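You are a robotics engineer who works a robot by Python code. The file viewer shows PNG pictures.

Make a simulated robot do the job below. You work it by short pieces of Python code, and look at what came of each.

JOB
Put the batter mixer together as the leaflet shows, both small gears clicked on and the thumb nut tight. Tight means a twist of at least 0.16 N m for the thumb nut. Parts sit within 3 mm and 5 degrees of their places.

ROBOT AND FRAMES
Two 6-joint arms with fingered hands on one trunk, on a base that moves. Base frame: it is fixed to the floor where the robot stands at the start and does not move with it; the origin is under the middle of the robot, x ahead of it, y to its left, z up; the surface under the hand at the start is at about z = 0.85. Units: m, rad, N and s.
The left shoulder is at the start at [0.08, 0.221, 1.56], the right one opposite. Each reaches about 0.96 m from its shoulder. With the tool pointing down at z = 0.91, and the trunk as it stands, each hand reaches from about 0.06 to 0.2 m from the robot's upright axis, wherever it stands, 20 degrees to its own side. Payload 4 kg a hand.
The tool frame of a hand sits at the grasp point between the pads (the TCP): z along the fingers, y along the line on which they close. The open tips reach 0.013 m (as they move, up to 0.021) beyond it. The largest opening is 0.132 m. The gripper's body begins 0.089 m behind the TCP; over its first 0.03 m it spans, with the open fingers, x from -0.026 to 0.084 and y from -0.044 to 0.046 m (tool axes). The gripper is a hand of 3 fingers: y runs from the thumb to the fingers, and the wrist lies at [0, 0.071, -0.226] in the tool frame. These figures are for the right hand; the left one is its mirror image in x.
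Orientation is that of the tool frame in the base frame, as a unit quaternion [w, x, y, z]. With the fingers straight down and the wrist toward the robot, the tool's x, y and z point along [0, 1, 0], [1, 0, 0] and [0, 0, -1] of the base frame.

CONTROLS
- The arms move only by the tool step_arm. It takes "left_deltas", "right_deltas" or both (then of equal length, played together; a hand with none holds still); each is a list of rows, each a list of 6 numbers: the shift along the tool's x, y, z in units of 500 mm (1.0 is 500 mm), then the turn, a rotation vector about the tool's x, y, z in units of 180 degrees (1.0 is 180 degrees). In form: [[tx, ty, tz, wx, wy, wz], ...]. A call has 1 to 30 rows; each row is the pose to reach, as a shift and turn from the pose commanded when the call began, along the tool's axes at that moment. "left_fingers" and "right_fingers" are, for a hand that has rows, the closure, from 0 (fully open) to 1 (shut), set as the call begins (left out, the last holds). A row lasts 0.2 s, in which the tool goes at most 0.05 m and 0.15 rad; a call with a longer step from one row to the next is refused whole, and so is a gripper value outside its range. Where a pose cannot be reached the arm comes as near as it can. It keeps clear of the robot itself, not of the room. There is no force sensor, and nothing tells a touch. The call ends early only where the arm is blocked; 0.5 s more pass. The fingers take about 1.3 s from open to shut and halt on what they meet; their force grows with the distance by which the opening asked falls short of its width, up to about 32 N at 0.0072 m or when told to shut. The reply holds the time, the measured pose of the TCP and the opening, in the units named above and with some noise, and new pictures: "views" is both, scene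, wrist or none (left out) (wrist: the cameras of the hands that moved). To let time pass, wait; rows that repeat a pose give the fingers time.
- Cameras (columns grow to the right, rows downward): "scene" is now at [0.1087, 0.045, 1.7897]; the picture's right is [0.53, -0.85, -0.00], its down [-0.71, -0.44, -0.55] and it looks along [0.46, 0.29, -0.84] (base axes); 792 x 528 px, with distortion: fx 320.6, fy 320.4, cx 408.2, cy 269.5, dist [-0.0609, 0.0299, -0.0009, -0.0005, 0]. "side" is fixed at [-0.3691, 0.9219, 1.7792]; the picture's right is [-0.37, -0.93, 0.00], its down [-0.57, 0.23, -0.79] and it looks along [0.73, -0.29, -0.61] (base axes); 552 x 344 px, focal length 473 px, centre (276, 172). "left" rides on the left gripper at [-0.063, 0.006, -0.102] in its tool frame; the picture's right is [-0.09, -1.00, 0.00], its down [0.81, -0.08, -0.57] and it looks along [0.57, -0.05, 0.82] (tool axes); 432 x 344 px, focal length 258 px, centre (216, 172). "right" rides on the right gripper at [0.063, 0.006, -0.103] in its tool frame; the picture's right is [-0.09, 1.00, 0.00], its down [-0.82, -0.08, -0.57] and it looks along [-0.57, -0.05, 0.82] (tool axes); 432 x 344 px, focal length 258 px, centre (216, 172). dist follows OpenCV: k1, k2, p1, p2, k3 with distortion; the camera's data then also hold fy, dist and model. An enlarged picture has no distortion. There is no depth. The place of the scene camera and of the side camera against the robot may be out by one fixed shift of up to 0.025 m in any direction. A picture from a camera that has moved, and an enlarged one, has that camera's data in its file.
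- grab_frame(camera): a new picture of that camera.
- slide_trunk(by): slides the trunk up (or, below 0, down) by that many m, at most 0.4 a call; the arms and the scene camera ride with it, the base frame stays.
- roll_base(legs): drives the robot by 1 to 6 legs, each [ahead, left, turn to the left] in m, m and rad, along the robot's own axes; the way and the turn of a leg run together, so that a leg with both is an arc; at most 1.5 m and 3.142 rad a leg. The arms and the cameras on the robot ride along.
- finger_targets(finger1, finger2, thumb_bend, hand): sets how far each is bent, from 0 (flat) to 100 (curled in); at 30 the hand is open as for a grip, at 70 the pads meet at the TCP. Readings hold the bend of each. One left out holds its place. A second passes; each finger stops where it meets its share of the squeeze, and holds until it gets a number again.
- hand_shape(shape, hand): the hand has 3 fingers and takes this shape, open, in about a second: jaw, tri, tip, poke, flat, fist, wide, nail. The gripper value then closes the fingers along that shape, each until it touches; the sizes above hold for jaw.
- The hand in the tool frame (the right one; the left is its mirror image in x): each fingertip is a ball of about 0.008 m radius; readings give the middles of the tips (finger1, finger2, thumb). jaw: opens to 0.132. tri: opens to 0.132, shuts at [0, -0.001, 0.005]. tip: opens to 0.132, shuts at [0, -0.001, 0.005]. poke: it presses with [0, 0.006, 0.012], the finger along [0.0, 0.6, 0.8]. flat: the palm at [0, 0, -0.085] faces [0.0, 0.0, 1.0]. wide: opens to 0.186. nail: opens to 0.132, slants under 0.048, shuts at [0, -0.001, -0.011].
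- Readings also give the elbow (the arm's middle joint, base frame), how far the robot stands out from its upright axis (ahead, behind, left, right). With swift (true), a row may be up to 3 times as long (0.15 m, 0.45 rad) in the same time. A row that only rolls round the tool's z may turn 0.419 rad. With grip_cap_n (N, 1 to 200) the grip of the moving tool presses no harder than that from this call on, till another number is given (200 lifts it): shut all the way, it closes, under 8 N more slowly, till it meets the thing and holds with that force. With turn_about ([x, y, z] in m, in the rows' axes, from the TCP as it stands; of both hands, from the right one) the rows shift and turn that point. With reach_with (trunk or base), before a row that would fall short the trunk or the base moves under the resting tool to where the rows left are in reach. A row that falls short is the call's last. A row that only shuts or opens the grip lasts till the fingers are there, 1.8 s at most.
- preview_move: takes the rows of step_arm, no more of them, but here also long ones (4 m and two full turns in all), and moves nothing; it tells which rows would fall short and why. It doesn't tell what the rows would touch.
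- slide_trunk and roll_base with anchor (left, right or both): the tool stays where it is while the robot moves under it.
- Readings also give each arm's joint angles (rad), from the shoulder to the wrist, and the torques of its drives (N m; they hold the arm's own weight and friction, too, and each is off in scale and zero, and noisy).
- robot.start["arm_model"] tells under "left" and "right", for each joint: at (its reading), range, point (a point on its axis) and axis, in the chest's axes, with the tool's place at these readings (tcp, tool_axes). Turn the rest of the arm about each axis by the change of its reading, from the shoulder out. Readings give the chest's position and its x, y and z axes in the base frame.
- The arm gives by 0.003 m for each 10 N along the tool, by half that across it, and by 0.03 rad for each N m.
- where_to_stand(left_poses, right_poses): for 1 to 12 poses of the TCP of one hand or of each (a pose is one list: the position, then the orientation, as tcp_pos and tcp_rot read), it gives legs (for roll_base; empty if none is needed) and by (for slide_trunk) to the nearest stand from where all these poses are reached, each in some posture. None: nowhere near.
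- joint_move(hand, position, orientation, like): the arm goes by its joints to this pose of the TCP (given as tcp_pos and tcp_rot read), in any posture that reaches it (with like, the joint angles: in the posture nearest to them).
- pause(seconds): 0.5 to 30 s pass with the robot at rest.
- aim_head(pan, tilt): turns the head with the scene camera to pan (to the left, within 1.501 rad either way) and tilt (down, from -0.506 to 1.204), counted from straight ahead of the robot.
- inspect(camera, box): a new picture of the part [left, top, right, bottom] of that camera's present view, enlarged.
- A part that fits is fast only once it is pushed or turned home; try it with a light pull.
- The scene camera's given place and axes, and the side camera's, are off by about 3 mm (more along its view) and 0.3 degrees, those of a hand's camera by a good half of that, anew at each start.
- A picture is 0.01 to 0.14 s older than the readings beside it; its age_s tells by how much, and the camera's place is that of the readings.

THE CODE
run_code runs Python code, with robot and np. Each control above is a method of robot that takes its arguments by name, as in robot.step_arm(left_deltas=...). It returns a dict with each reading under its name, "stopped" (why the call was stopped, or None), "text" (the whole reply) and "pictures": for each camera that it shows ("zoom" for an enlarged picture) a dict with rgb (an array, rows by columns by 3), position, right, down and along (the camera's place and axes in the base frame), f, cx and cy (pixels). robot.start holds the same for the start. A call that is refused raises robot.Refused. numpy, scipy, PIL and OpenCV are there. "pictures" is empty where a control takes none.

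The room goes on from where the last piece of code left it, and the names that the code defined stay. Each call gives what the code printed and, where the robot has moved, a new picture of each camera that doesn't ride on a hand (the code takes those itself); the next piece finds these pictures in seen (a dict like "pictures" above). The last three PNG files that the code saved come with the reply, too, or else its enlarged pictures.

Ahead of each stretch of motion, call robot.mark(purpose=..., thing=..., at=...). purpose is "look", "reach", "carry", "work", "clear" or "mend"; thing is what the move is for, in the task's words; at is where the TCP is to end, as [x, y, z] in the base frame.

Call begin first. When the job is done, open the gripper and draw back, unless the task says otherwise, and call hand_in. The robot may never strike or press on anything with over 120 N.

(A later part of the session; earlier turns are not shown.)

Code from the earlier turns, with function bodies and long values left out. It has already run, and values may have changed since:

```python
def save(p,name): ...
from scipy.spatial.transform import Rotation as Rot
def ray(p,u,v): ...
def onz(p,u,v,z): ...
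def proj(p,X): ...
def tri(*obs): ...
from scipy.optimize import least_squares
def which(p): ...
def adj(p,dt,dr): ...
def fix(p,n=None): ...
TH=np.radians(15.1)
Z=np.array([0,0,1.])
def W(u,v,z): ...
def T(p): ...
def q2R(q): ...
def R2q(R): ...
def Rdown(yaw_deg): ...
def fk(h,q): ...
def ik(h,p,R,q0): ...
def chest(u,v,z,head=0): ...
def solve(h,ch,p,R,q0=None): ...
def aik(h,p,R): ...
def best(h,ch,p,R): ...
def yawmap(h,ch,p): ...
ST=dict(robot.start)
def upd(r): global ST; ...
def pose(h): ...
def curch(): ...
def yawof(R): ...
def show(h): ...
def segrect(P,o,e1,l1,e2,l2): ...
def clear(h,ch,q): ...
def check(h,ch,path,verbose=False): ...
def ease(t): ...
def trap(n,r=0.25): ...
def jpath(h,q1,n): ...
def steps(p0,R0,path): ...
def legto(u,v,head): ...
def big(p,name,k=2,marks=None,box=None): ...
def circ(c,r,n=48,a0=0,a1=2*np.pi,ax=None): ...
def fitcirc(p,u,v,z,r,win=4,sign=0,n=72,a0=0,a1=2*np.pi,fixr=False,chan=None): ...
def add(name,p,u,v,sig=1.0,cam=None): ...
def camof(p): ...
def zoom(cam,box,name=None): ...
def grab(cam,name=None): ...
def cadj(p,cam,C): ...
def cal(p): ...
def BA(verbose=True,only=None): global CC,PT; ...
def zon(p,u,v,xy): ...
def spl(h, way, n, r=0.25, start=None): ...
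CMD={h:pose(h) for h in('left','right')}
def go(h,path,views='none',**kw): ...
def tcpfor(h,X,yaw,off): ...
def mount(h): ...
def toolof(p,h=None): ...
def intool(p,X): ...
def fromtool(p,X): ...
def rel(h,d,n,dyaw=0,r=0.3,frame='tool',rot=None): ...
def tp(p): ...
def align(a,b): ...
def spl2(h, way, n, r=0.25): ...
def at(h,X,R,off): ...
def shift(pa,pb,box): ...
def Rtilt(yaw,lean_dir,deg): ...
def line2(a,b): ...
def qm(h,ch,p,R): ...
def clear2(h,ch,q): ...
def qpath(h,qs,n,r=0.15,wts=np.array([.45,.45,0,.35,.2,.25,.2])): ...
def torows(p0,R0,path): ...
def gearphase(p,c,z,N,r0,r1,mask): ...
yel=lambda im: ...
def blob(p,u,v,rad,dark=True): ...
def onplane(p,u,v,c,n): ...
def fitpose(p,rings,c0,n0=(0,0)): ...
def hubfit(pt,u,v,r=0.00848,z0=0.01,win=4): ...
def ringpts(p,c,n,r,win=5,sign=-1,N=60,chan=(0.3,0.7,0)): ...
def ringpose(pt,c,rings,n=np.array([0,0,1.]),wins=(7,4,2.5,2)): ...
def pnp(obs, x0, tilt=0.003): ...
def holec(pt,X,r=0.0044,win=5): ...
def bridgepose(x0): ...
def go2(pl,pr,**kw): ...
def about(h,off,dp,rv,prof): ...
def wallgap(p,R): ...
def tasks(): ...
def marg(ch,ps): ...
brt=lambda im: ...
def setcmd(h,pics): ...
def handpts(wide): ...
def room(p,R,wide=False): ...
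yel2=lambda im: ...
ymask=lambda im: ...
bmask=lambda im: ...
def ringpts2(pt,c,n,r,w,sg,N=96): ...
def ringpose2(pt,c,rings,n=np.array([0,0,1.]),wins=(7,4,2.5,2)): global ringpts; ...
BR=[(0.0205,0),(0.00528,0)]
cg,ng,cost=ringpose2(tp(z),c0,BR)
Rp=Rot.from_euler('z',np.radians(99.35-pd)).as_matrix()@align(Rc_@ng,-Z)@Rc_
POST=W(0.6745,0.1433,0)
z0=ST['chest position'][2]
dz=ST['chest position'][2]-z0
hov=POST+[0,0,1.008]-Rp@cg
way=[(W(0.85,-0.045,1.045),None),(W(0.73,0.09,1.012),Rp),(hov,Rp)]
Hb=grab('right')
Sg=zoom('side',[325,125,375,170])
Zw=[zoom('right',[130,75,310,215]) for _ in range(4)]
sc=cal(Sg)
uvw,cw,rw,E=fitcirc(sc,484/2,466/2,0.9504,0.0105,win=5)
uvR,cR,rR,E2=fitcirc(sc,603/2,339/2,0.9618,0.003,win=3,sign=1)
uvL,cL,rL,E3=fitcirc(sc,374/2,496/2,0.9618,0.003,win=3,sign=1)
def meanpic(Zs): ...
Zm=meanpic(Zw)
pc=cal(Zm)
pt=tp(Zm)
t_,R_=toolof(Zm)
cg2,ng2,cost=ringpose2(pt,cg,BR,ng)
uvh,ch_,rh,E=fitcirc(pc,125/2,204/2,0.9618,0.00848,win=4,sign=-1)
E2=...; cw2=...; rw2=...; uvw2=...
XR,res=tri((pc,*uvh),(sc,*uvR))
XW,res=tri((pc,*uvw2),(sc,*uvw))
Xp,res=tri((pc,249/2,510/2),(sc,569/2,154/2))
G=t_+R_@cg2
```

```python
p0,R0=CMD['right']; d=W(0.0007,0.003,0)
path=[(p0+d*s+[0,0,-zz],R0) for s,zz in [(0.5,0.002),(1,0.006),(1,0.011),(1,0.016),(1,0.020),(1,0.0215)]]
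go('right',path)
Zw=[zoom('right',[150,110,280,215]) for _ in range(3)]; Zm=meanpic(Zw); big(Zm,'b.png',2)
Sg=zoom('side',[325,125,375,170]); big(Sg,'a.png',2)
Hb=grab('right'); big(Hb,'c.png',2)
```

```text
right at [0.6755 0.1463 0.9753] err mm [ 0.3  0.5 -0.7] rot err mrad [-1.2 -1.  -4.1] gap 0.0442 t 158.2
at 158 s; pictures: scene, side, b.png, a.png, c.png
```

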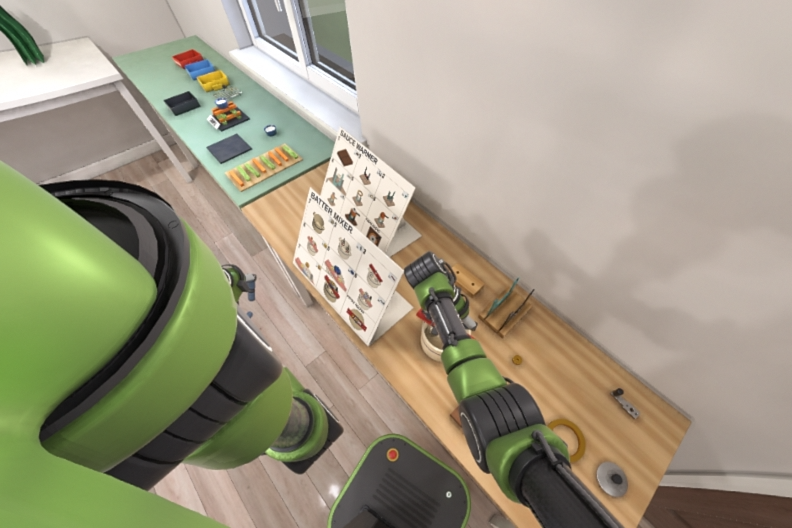

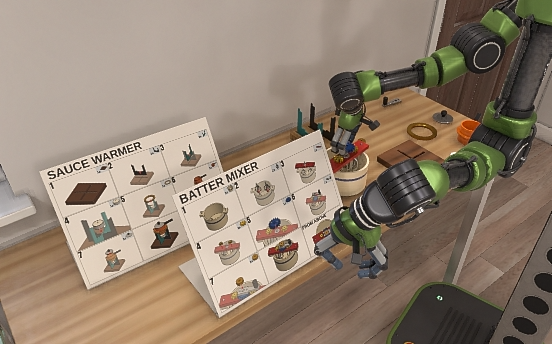

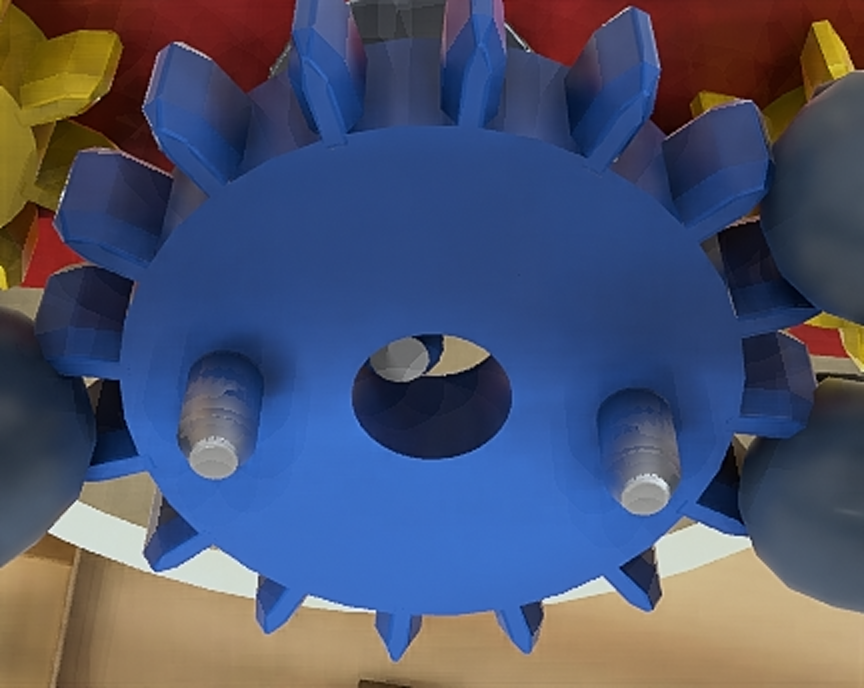

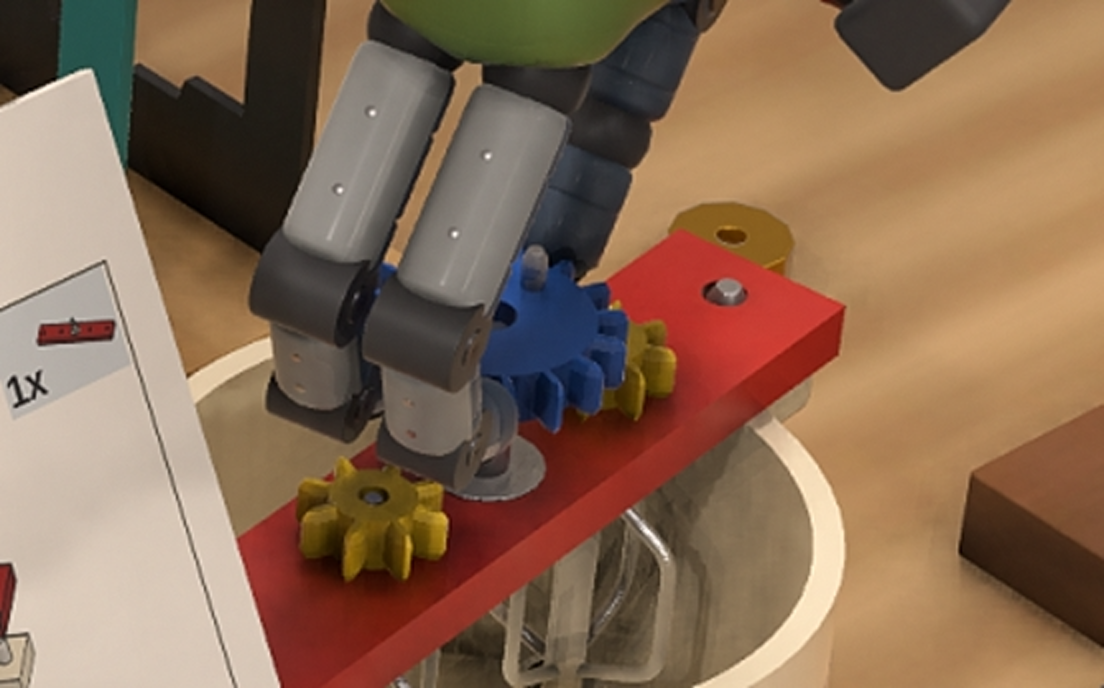

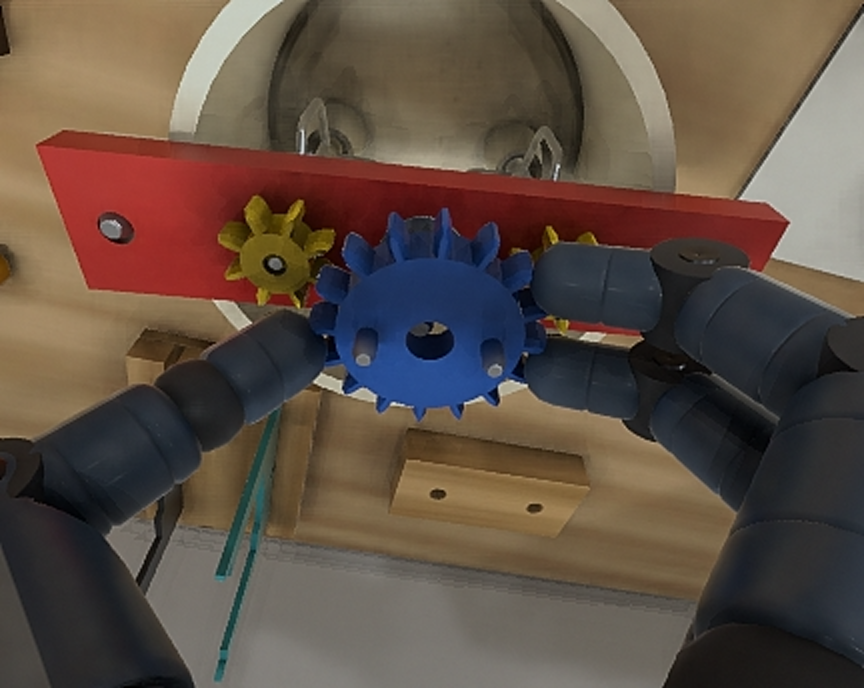

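```python
Zr=meanpic([zoom('right',[100,90,180,165]) for _ in range(3)])
def measure_blue(Zm,Zr,uvpost,Sg=None,uvpin=None,uvpin_h=None):
    pc=cal(Zm); pt=tp(Zm); t_,R_=toolof(Zm)
    c,n,cost=ringpose2(pt,cg,BR,ng); print('gear in tool',np.round(c*1000,2),np.round(n,4),cost,'world normal',T(R_@n))
    ptr=tp(Zr); up=R_.T@Z
    g0=R_.T@(cR-t_); g,gn,cost=ringpose2(ptr,g0,[(0.0085,0),(0.00302,0)],-up,wins=(12,7,4,2.5,2)); print('gR in tool',np.round(g*1000,2),T(R_@gn),cost,'height of gear top over gR top',(c-g)@up)
    P=onplane(pt,*uvpost,g+up*(0.9823-0.9618),up); d=R_@(P-c); print('post top - gear centre mm',T(d)*1000)
    d2=R_@(g-c)+(cw-cR)*[1,1,0]; print('via gR',T(d2)*1000)
    return c,n,g,gn
c,n,g,gn=measure_blue(Zm,Zr,(403/2,358/2))
big(Zr,'a.png',2,marks=[proj(tp(Zr),circ(g,0.0085,ax=gn))])
pc=cal(Zm); sc=cal(Sg); pt=tp(Zm); t_,R_=toolof(Zm)
Xp,res=tri((pc,212/2,459/2),(sc,536/2,250/2)); print('pin tri',T(Xp),res, T(t_+R_@onplane(pt,212/2,459/2,c-n*0.0075,n)),T(t_+R_@c))
```

```text
gear in tool [ -0.9    0.48 -10.42] [0.0683 0.0068 0.9976] 7.4 world normal [-0.0074 -0.0026 -1.    ]
gR in tool [  8.75 -37.28  13.7 ] [-0.0001 -0.0012 -1.    ] 8.1 height of gear top over gR top 0.0244120863107272
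post top - gear centre mm [ 0.1338 -2.0149 -3.9121]
via gR [  0.498   -2.7175 -24.4121]
pin tri [0.677  0.1331 0.9947] [0.0, 0.0] [0.6787 0.1332 0.9928] [0.6762 0.1466 0.9853]
at 158 s; pictures: a.png
```

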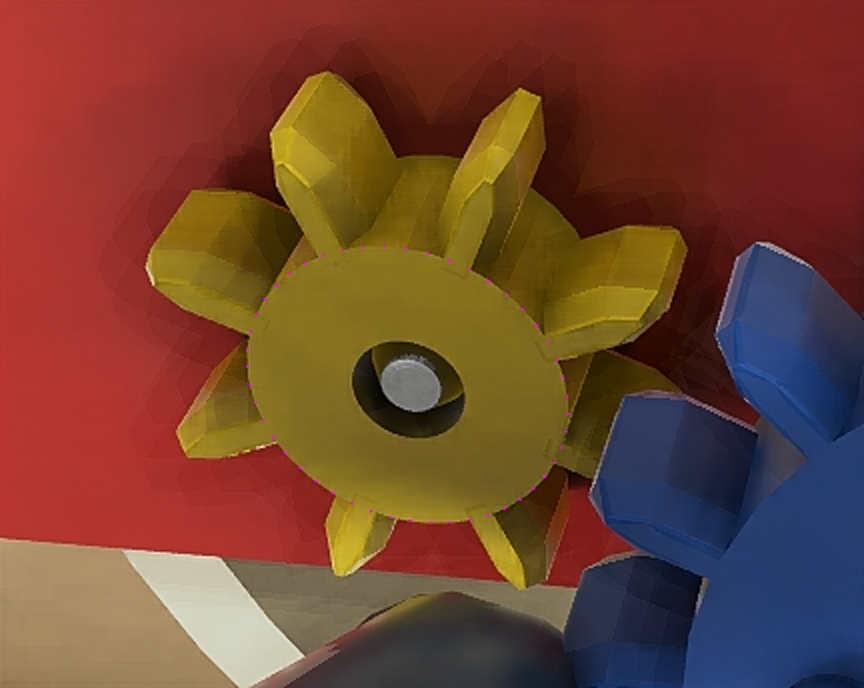

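```python
p0,R0=CMD['right']; d=W(0.0002,-0.0019,0)
path=[(p0+d*s+[0,0,-zz],R0) for s,zz in [(0.7,0.0015),(1,0.003),(1,0.003)]]
go('right',path)
Zm=meanpic([zoom('right',[150,110,280,215]) for _ in range(3)]); big(Zm,'b.png',2)
Zr=meanpic([zoom('right',[100,95,180,170]) for _ in range(3)])
Zh=meanpic([zoom('right',[190,150,240,190]) for _ in range(3)]); big(Zh,'c.png',2)
Sg=zoom('side',[325,125,375,170]); big(Sg,'a.png',2)
```

```text
right at [0.6753 0.145  0.9733] err mm [-0.1  1.1  0.3] rot err mrad [-1.2 -1.  -2.2] gap 0.0442 t 158.9
at 159 s; pictures: scene, side, b.png, c.png, a.png
```

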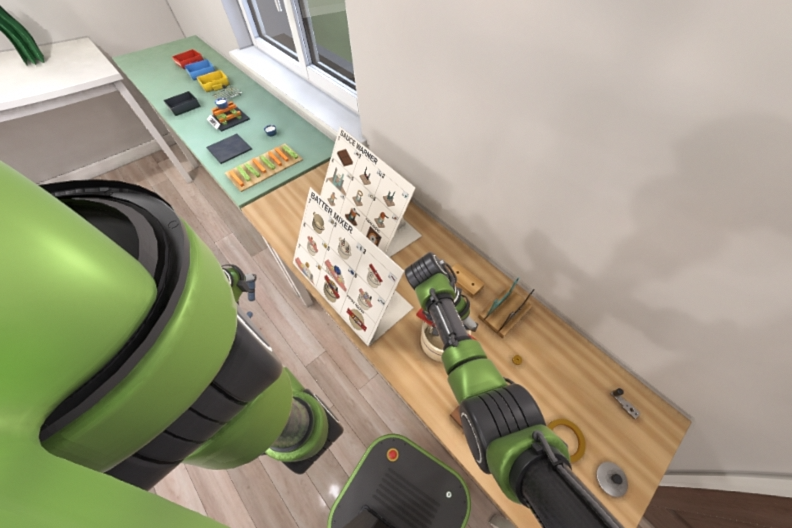

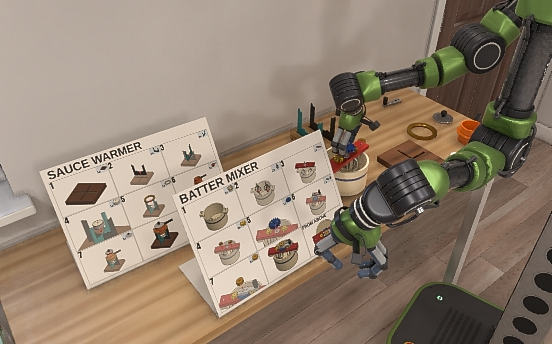

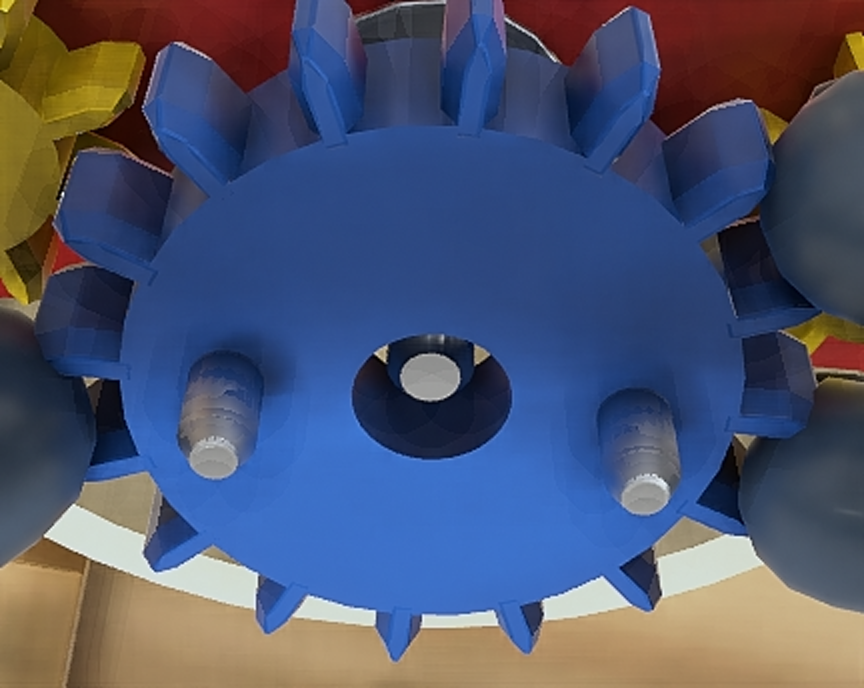

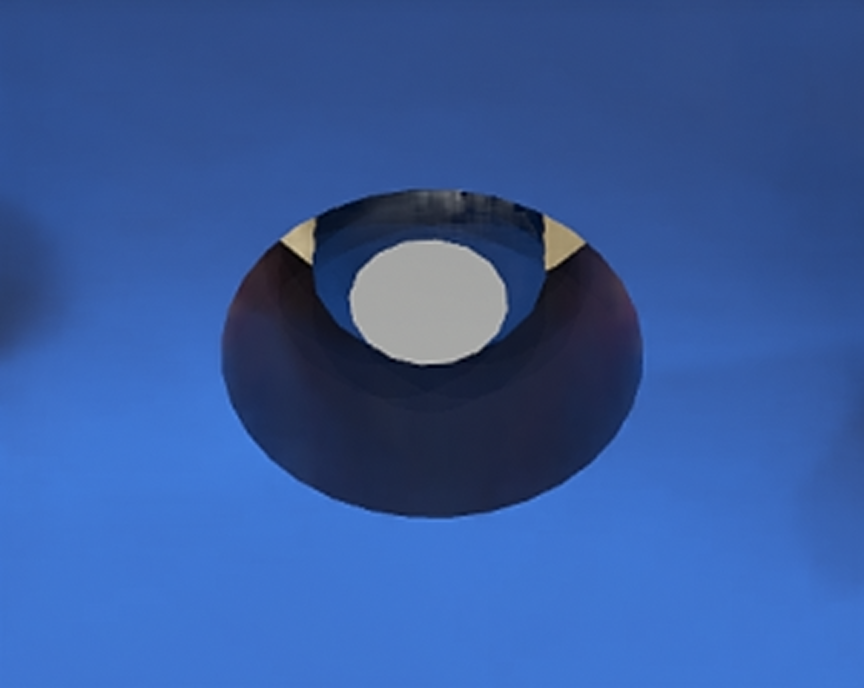

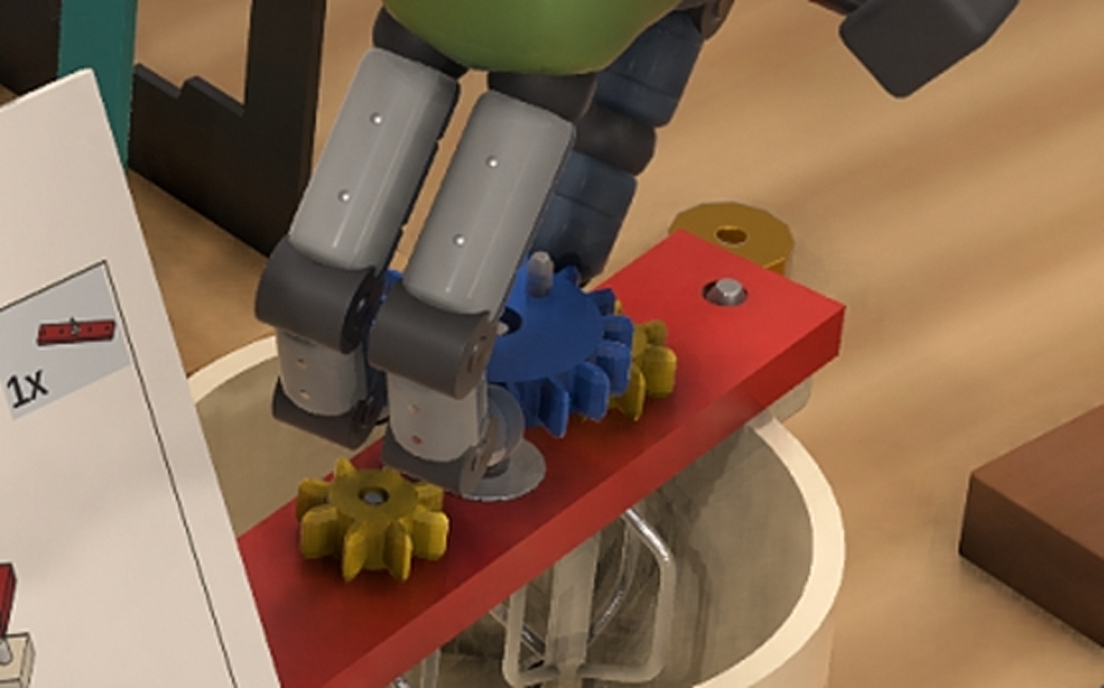

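```python
c,n,g,gn=measure_blue(Zm,Zr,(431/2,377/2))
pth=tp(Zh); t_,R_=toolof(Zm); up=R_.T@Z
for zz in (-0.003,-0.002,-0.001,0):
    P=onplane(pth,429/2,302/2,c+up*zz,up); e1=onplane(pth,350/2,302/2,c+up*zz,up); e2=onplane(pth,508/2,302/2,c+up*zz,up)
    print(zz,T(R_@(P-c))*1000,np.linalg.norm(e1-e2)*1000)
```

```text
gear in tool [ -0.88   0.48 -10.46] [0.0692 0.007  0.9976] 7.6 world normal [-0.0087 -0.0056 -0.9999]
gR in tool [  4.06 -39.87  21.36] [ 0.0831  0.1065 -0.9908] 18.1 height of gear top over gR top 0.031681219067323
post top - gear centre mm [  6.6048   1.6592 -11.1812]
via gR [  6.3131  -3.449  -31.6812]
-0.003 [ 0.5146  0.0488 -3.    ] 4.067429353640579
-0.002 [-0.2312 -0.1475 -2.    ] 4.022430484574591
-0.001 [-0.9769 -0.3438 -1.    ] 3.9774316155086007
0 [-1.7226 -0.5402  0.    ] 3.932432746442613
at 159 s; pictures: none, as the robot has not moved
```

```python
ptr=tp(Zr)
g0=np.array([0.00875,-0.03728,0.0137])+R_.T@W(-0.0002,0.0019,0.0025)
g,gn,cost=ringpose2(ptr,g0,[(0.0085,0),(0.00302,0)],-up,wins=(6,4,2.5,2)); print(g*1000,T(R_@gn),cost,(c-g)@up)
big(Zr,'a.png',2,marks=[proj(ptr,circ(g,0.0085,ax=gn))])
P0=onplane(pth,429/2,302/2,c+up*-0.0015,up)
pts=ringpts2(pth,P0,-up,0.002,4,0,96)
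for zz in (-0.003,-0.002,-0.001,0):
    X=np.array([onplane(pth,u,v,c+up*zz,up) for u,v in pts]); Xw=np.array([T(R_@(x-c)) for x in X])*1000
    s=least_squares(lambda q:np.hypot(Xw[:,0]-q[0],Xw[:,1]-q[1])-q[2],[0,0,2],loss='cauchy',f_scale=0.02); print(zz,s.x)
pts=ringpts2(pth,c,n,0.00528,4,0,96); Xw=np.array([T(R_@(onplane(pth,u,v,c,n)-c)) for u,v in pts])*1000
s=least_squares(lambda q:np.hypot(Xw[:,0]-q[0],Xw[:,1]-q[1])-q[2],[0,0,5],loss='cauchy',f_scale=0.02); print('hole',s.x)
```

```text
[  8.5728 -35.1887  11.4414] [ 0.0015 -0.0003 -1.    ] 8.2 0.0220945818074684
-0.003 [0.547  0.0454 2.0266]
-0.002 [-0.1991 -0.1509  2.0042]
-0.001 [-0.9452 -0.3472  1.9818]
0 [-1.6912 -0.5434  1.9594]
hole [-0.011   0.0148  5.2985]
at 159 s; pictures: a.png
```

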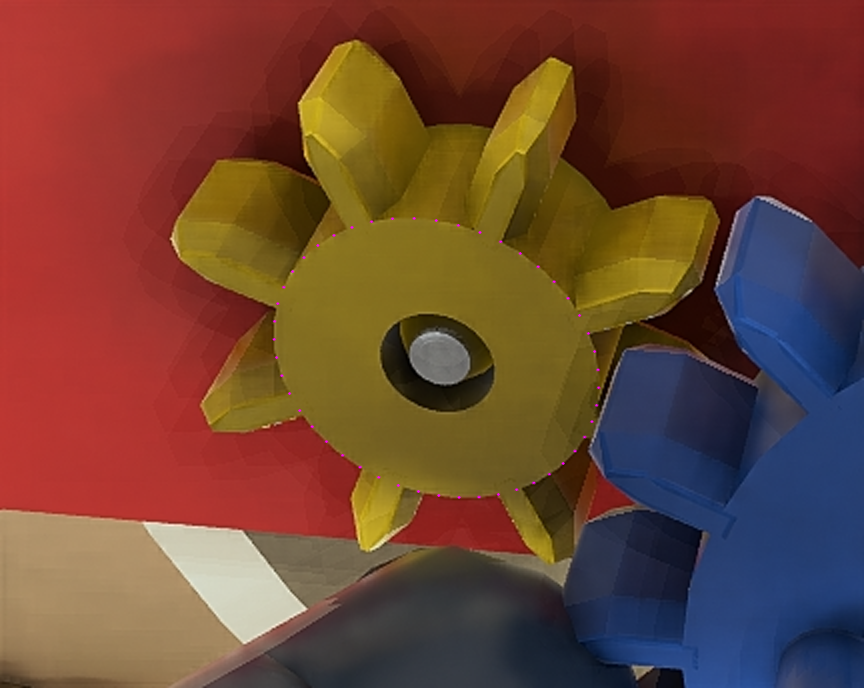

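```python
p0,R0=CMD['right']; d=W(-0.00025,-0.0002,0)
path=[(p0+d+[0,0,-zz],R0) for zz in (0.002,0.004,0.0065,0.009,0.0105)]
go('right',path)
print(ST['right_fingertips'],ST['right_joint torques'])
Zm=meanpic([zoom('right',[120,100,310,230]) for _ in range(3)]); big(Zm,'b.png',2)
Sg=zoom('side',[325,125,375,170]); big(Sg,'a.png',2)
pt=tp(Zm); t_,R_=toolof(Zm); c,n,cost=ringpose2(pt,cg,BR,ng); print(c*1000,n,cost,T(R_@n))
```

```text
right at [0.676  0.1455 0.9619] err mm [ 0.8  1.8 -0.6] rot err mrad [-1.2 -1.  -2.2] gap 0.0439 t 160.3
[[0.0119, 0.0305, -0.0113], [-0.0118, 0.0294, -0.0107], [-0.0004, -0.0306, -0.0124]] [0.23, 20.75, -1.58, 5.74, -0.25, -0.37, -0.15]
[ -0.9225   0.5123 -10.3437] [0.0688 0.0085 0.9976] 21.0 [-0.0083 -0.002  -1.    ]
at 160 s; pictures: scene, side, b.png, a.png
```

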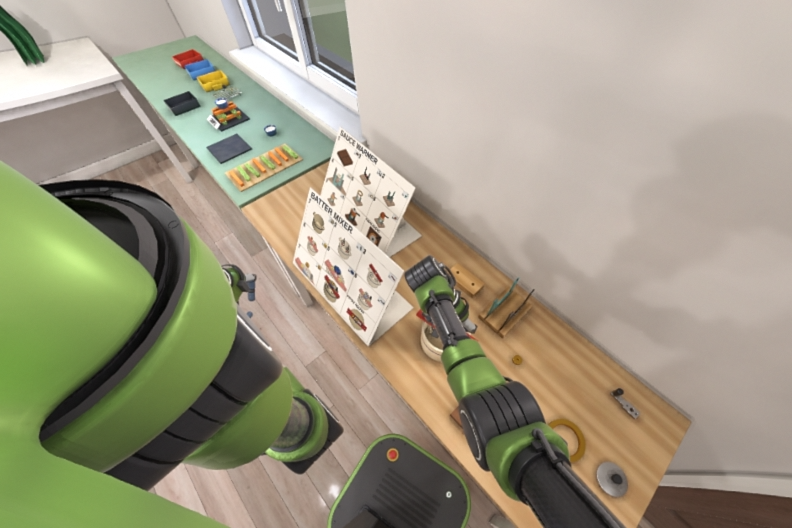

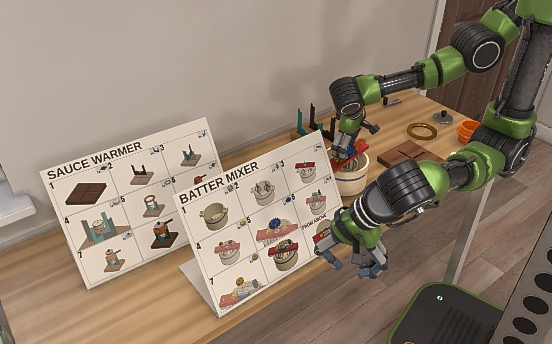

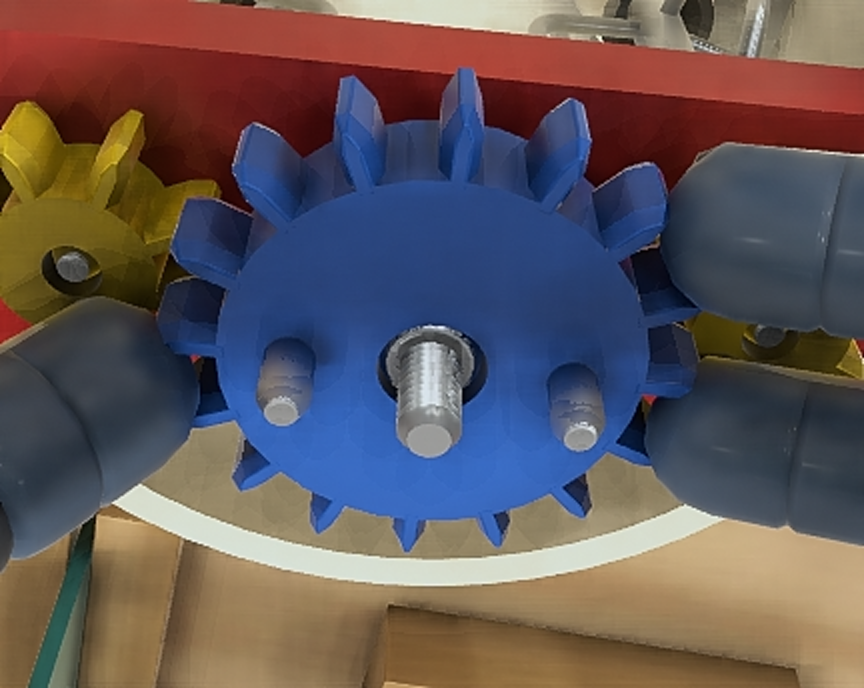

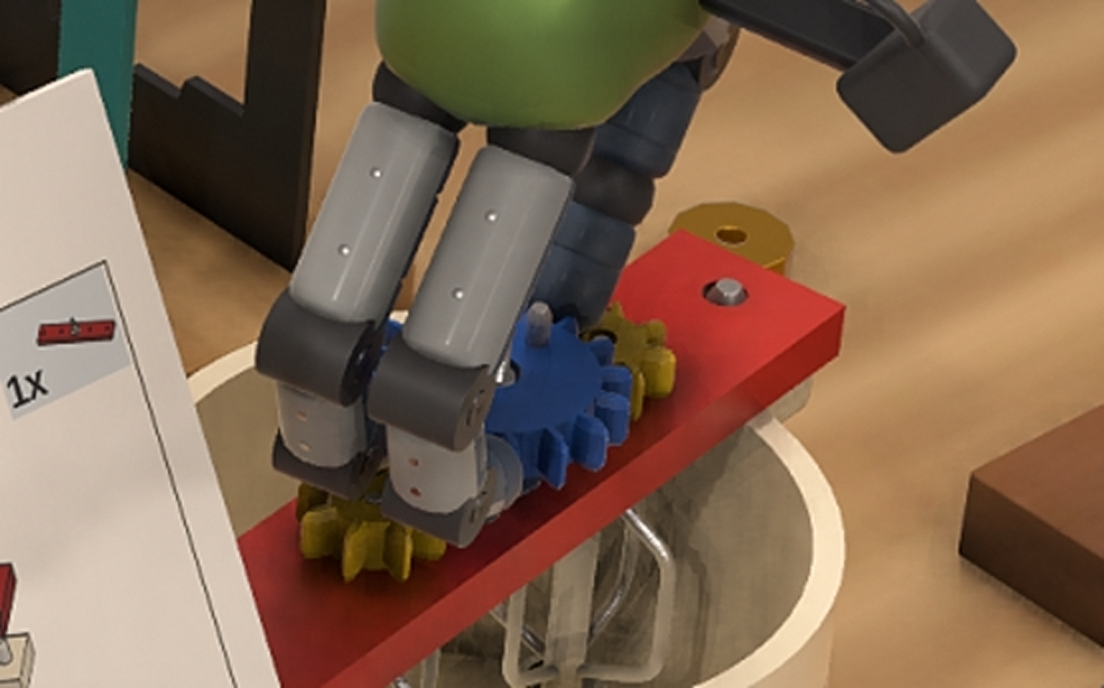

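```python
p0,R0=CMD['right']
robot.mark(purpose='clear',thing='big blue gear',at=list(map(float,p0+[0,0,0.04])))
go('right',[(p0,R0)]*3,fingers=0.61)
print(ST['right_fingertips'])
Zm=meanpic([zoom('right',[110,80,320,230]) for _ in range(2)]); big(Zm,'b.png',2)
Sg=zoom('side',[325,125,375,170]); big(Sg,'a.png',2)
```

```text
right at [0.6757 0.1469 0.9653] err mm [0.5 3.2 2.8] rot err mrad [-7.3  0.7 -2.4] gap 0.0509 t 161.7
[[0.0117, 0.0329, -0.0088], [-0.012, 0.0323, -0.0095], [0.0002, -0.0349, -0.0088]]
at 162 s; pictures: scene, side, b.png, a.png
```

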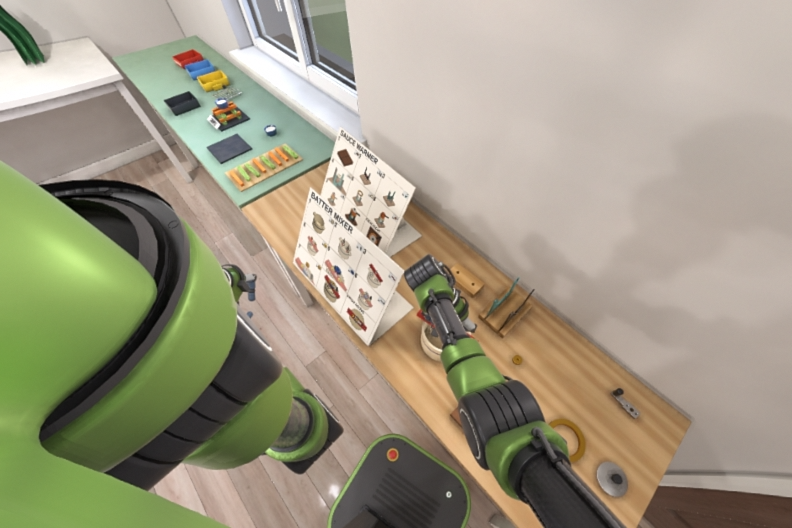

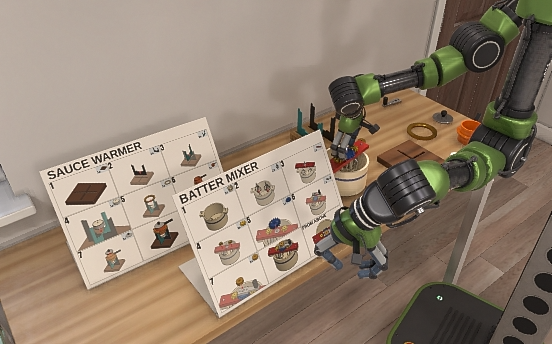

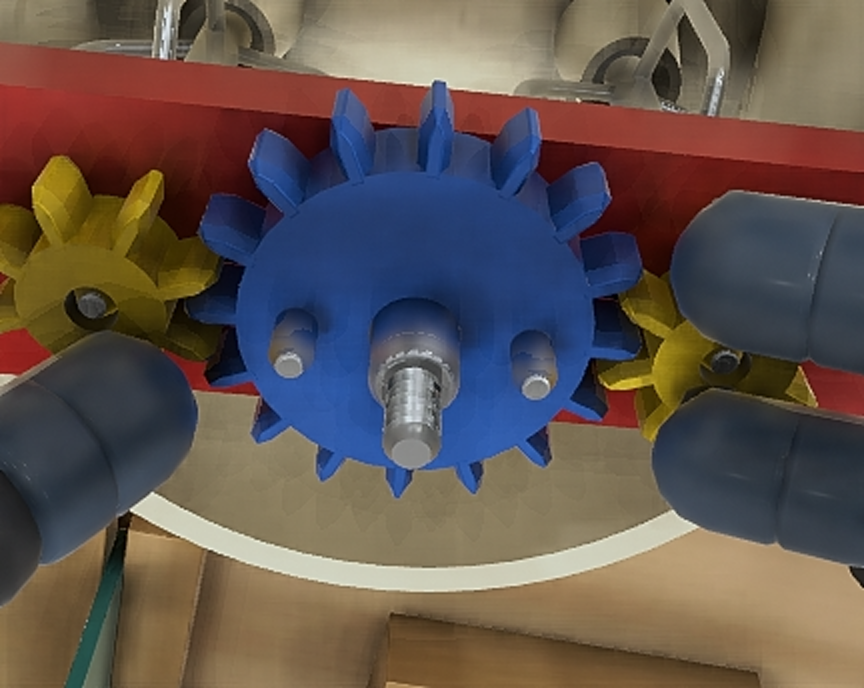

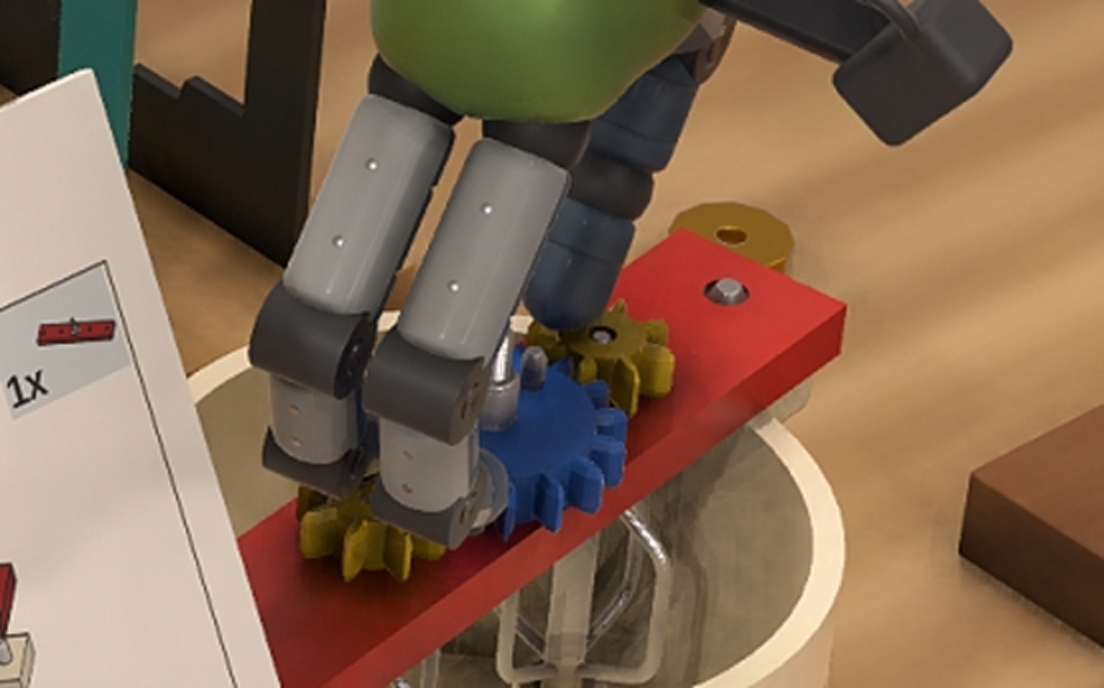

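```python
print(ST['robot x, y, heading'],T(np.array(list(ST['robot x, y, heading'][:2])+[0])),T(ST['chest position']))
CR=W(0.9078,-0.3574,0.849); NU=W(0.7883,-0.0514,0.85); PB=W(0.6749,0.1433,0.962)
print(' '*30,''.join(str(i//10%10) if i%30==0 else ' ' for i in range(0,360,10)))
for (u,v,hd) in [(0.25,-0.1155,15.4),(0.255,-0.16,15),(0.255,-0.19,14)]:
    for zc in (1.576,1.48):
        ch=chest(u,v,zc,hd)
        for nm,p in (('crank',CR),('nut',NU),('post',PB),('post+',PB+[0,0,0.035])):
            print('%.3f %.3f %.2f %-10s'%(u,v,zc,nm),yawmap('right',ch,p), round(best('right',ch,p,Rdown(172.5 if nm=='crank' else 189.4))[0],2))
Zc=zoom('scene',[605,380,650,425]); big(Zc,'a.png',1)
```

```text
[0.2673, -0.0501, 0.532] [ 0.245 -0.118  0.   ] [ 0.2486 -0.1158  1.5752]
                               0  3  6  9  2  5  8  1  4  7  0  3  
0.250 -0.116 1.58 crank                #######++#######           -0.05
0.250 -0.116 1.58 nut                  ###########.###########    0.61
0.250 -0.116 1.58 post       ####    ###############+.########### 0.85
0.250 -0.116 1.58 post+      ++........++###########+.########### 0.76
0.250 -0.116 1.48 crank        ###############.+###############   -0.08
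0.250 -0.116 1.48 nut        .......++############.+###########++ 0.44
0.250 -0.116 1.48 post       .............+#########+.#########++ 0.61
0.250 -0.116 1.48 post+      ..............+########..+#######++. 0.53
0.255 -0.160 1.58 crank                ########.########          0.13
0.255 -0.160 1.58 nut                     ########+.#########     0.75
0.255 -0.160 1.58 post                    ##########+.########### 0.87
0.255 -0.160 1.58 post+      ##         ############+.+########## 0.78
0.255 -0.160 1.48 crank      #################+.################# 0.05
0.255 -0.160 1.48 nut        +++++++++############+.############+ 0.54
0.255 -0.160 1.48 post       +...........++#########+.+#########+ 0.64
0.255 -0.160 1.48 post+      .............++########+.+########++ 0.56
0.255 -0.190 1.58 crank                 #######.+#######          0.26
0.255 -0.190 1.58 nut                       #######.#######       0.8
0.255 -0.190 1.58 post                       ########.+#######    0.8
0.255 -0.190 1.58 post+                    ##########.+#########  0.83
0.255 -0.190 1.48 crank         ###############.+###############  0.15
0.255 -0.190 1.48 nut        ###   ###############+.############# 0.61
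0.255 -0.190 1.48 post       ##         ############+.+########## 0.67
0.255 -0.190 1.48 post+      +...+    ...++#########+.+#########+ 0.59
at 162 s; pictures: a.png
```

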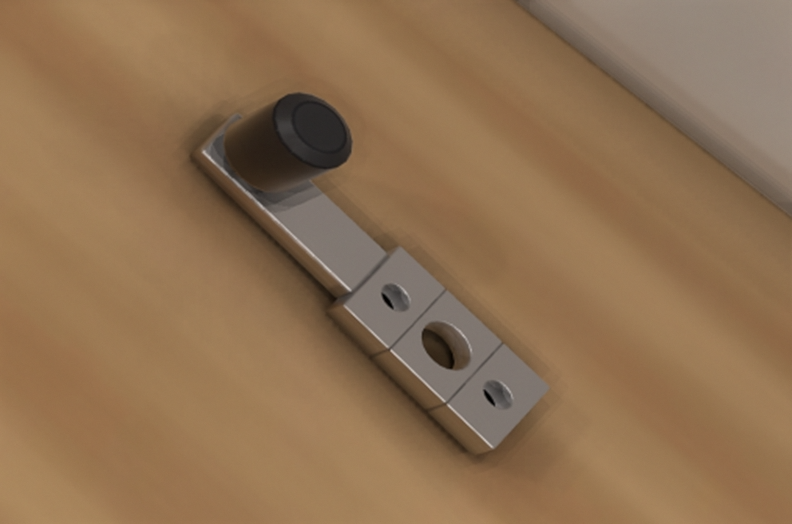

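```python
leg=legto(0.25,-0.168,15.4); print(leg)
shiftv=W(0.005,-0.05,0)
ch=curch(); p0,R0=CMD['right']
Rk=Rdown(172.5); hovC=W(0.9083,-0.3534,0.905)
way=[(p0+[0,0,0.036],R0),(W(0.715,0.07,1.012),Rdown(120)),(W(0.82,-0.15,0.985),Rdown(150)),(hovC-shiftv,Rk)]
path=spl2('right',way,20); print(steps(p0,R0,path),check('right',ch,path,True))
print([room(p,R) for p,R in path])
```

```text
[-0.008467321039816601, -0.04952581052530307, 0.0003254218582704471]
[0.6752 0.1437 0.9715] 111 [-0.84  0.61  0.    0.8  -0.55 -1.85 -0.84] 0.16
[0.6752 0.1437 0.9891] 111 [-0.84  0.59  0.    0.88 -0.56 -1.9  -0.87] 0.1
[0.6759 0.1424 1.0009] 112 [-0.84  0.58  0.    0.94 -0.58 -1.93 -0.92] 0.07
[0.6864 0.1233 1.0074] 115 [-0.8   0.53  0.    1.04 -0.61 -1.94 -1.03] 0.07
[0.7073 0.0847 1.0116] 118 [-0.73  0.45  0.    1.18 -0.65 -1.93 -1.2 ] 0.08
[0.7242 0.0519 1.0118] 122 [-0.67  0.39  0.    1.27 -0.68 -1.88 -1.34] 0.13
[0.7395 0.0203 1.0102] 127 [-0.61  0.33  0.    1.36 -0.7  -1.82 -1.46] 0.19
[ 0.7544 -0.0115  1.0075] 131 [-0.55  0.27  0.    1.43 -0.7  -1.74 -1.58] 0.27
[ 0.7691 -0.0434  1.0037] 135 [-0.48  0.22  0.    1.49 -0.7  -1.65 -1.69] 0.35
[ 0.7838 -0.075   0.999 ] 140 [-0.41  0.18  0.    1.53 -0.68 -1.56 -1.81] 0.45
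[ 0.7984 -0.1062  0.9937] 144 [-0.33  0.15  0.    1.55 -0.65 -1.46 -1.92] 0.55
[ 0.8133 -0.1367  0.9878] 148 [-0.24  0.13  0.    1.57 -0.61 -1.36 -2.04] 0.65
[ 0.8284 -0.1663  0.9809] 152 [-0.16  0.11  0.    1.56 -0.56 -1.26 -2.17] 0.75
[ 0.8436 -0.1953  0.9704] 156 [-0.08  0.11  0.    1.53 -0.5  -1.15 -2.29] 0.71
[ 0.8588 -0.2237  0.9566] 161 [ 0.01  0.12  0.    1.48 -0.43 -1.04 -2.43] 0.57
[ 0.8738 -0.2511  0.9407] 165 [ 0.09  0.14  0.    1.4  -0.35 -0.94 -2.57] 0.43
[ 0.8858 -0.2726  0.9267] 168 [ 0.15  0.17  0.    1.33 -0.28 -0.85 -2.69] 0.31
[ 0.8947 -0.2883  0.9158] 170 [ 0.19  0.2   0.    1.26 -0.22 -0.79 -2.79] 0.21
[ 0.9005 -0.2986  0.9085] 172 [ 0.22  0.22  0.    1.21 -0.18 -0.75 -2.86] 0.14
[ 0.9033 -0.3034  0.905 ] 172 [ 0.23  0.23  0.    1.19 -0.16 -0.73 -2.89] 0.11
(np.float64(0.044089176276168894), 0.0744799134105822) (np.float64(0.066), {'leaf': 0.051, 'leaf2': 0.312, 'wall': 0.032})
[(0.2961, 0.1266), (0.2961, 0.1349), (0.2948, 0.1396), (0.2824, 0.1293), (0.259, 0.1027), (0.2374, 0.0888), (0.218, 0.0884), (0.1993, 0.0946), (0.1811, 0.0906), (0.1634, 0.0993), (0.1459, 0.118), (0.1287, 0.1425), (0.1116, 0.168), (0.0949, 0.1935), (0.0785, 0.2212), (0.0627, 0.2503), (0.0504, 0.2746), (0.0414, 0.2896), (0.0355, 0.2988), (0.0328, 0.3032)]
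at 162 s; pictures: none, as the robot has not moved
```

```python
robot.mark(purpose='reach',thing='crank',at=list(map(float,W(0.9083,-0.3534,0.85))))
go('right',path)
r=upd(robot.roll_base(legs=[[leg[0],leg[1],0.0]]))
print(T(np.array(list(ST['robot x, y, heading'][:2])+[0])),np.degrees(ST['robot x, y, heading'][2]-TH))
Hs=[grab('right') for _ in range(4)]; setcmd('right',Hs); setcmd('left',[grab('left') for _ in range(2)]); show('right'); print(T(CMD['right'][0]))
big(Hs[0],'b.png',2)
Sg=zoom('side',[325,125,375,170]); big(Sg,'a.png',2)
```

```text
right at [ 0.9046 -0.3037  0.9024] err mm [ 1.3 -0.3 -2.6] rot err mrad [-2.8  0.6 -1. ] gap 0.0513 t 166.4
[ 0.2511 -0.1664  0.    ] 15.495946259985963
right T [ 0.9079 -0.3556  0.9039] yaw 172.44 z-axis [-0.0017 -0.0011 -1.    ] gap 0.0513 q [ 0.24  0.21  0.    1.22 -0.16 -0.74 -2.9 ]
[ 0.9095 -0.3562  0.9026]
at 168 s; pictures: scene, side, b.png, a.png
```

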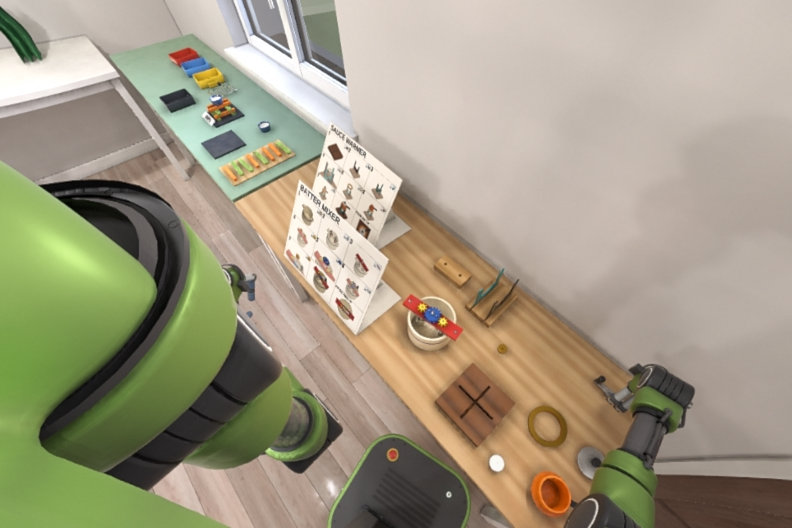

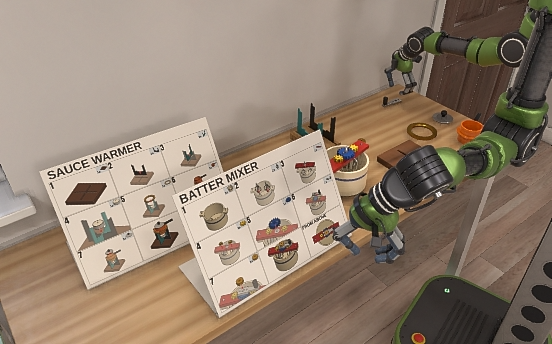

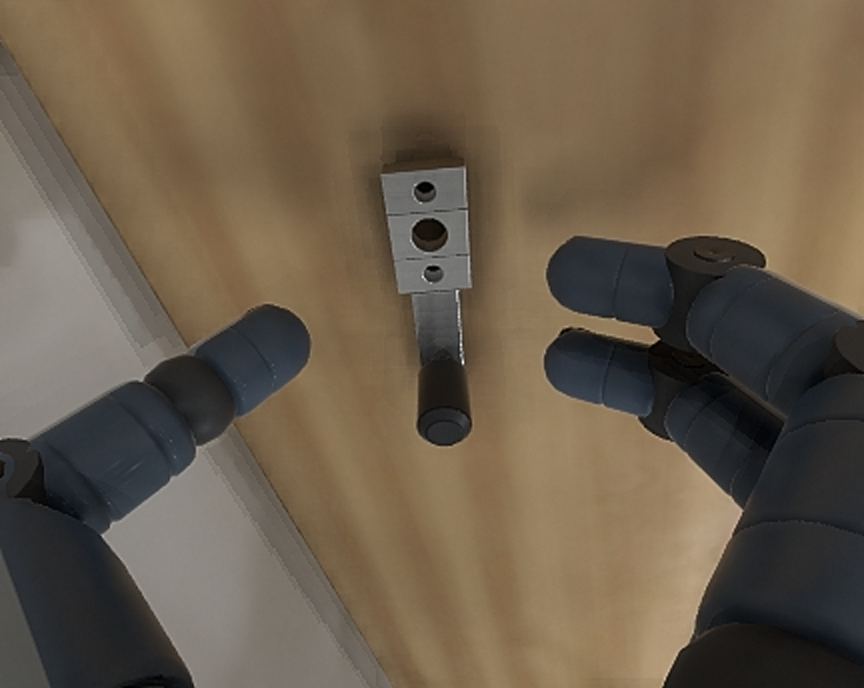

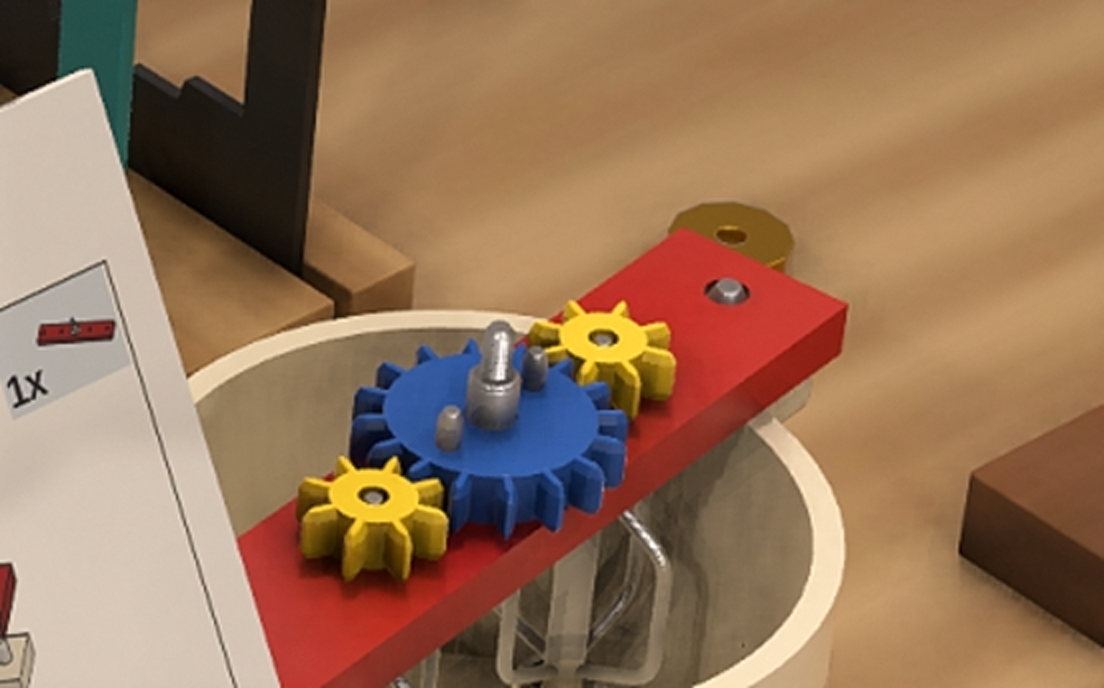

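```python
Sa=zoom('side',[335,140,360,163]); big(Sa,'a.png',2)
Ca=meanpic([zoom('scene',[412,300,454,330]) for _ in range(2)]); big(Ca,'b.png',1)
Zk=meanpic([zoom('right',[175,70,255,160]) for _ in range(4)]); big(Zk,'c.png',2)
```

```text
at 168 s; pictures: a.png, b.png, c.png
```

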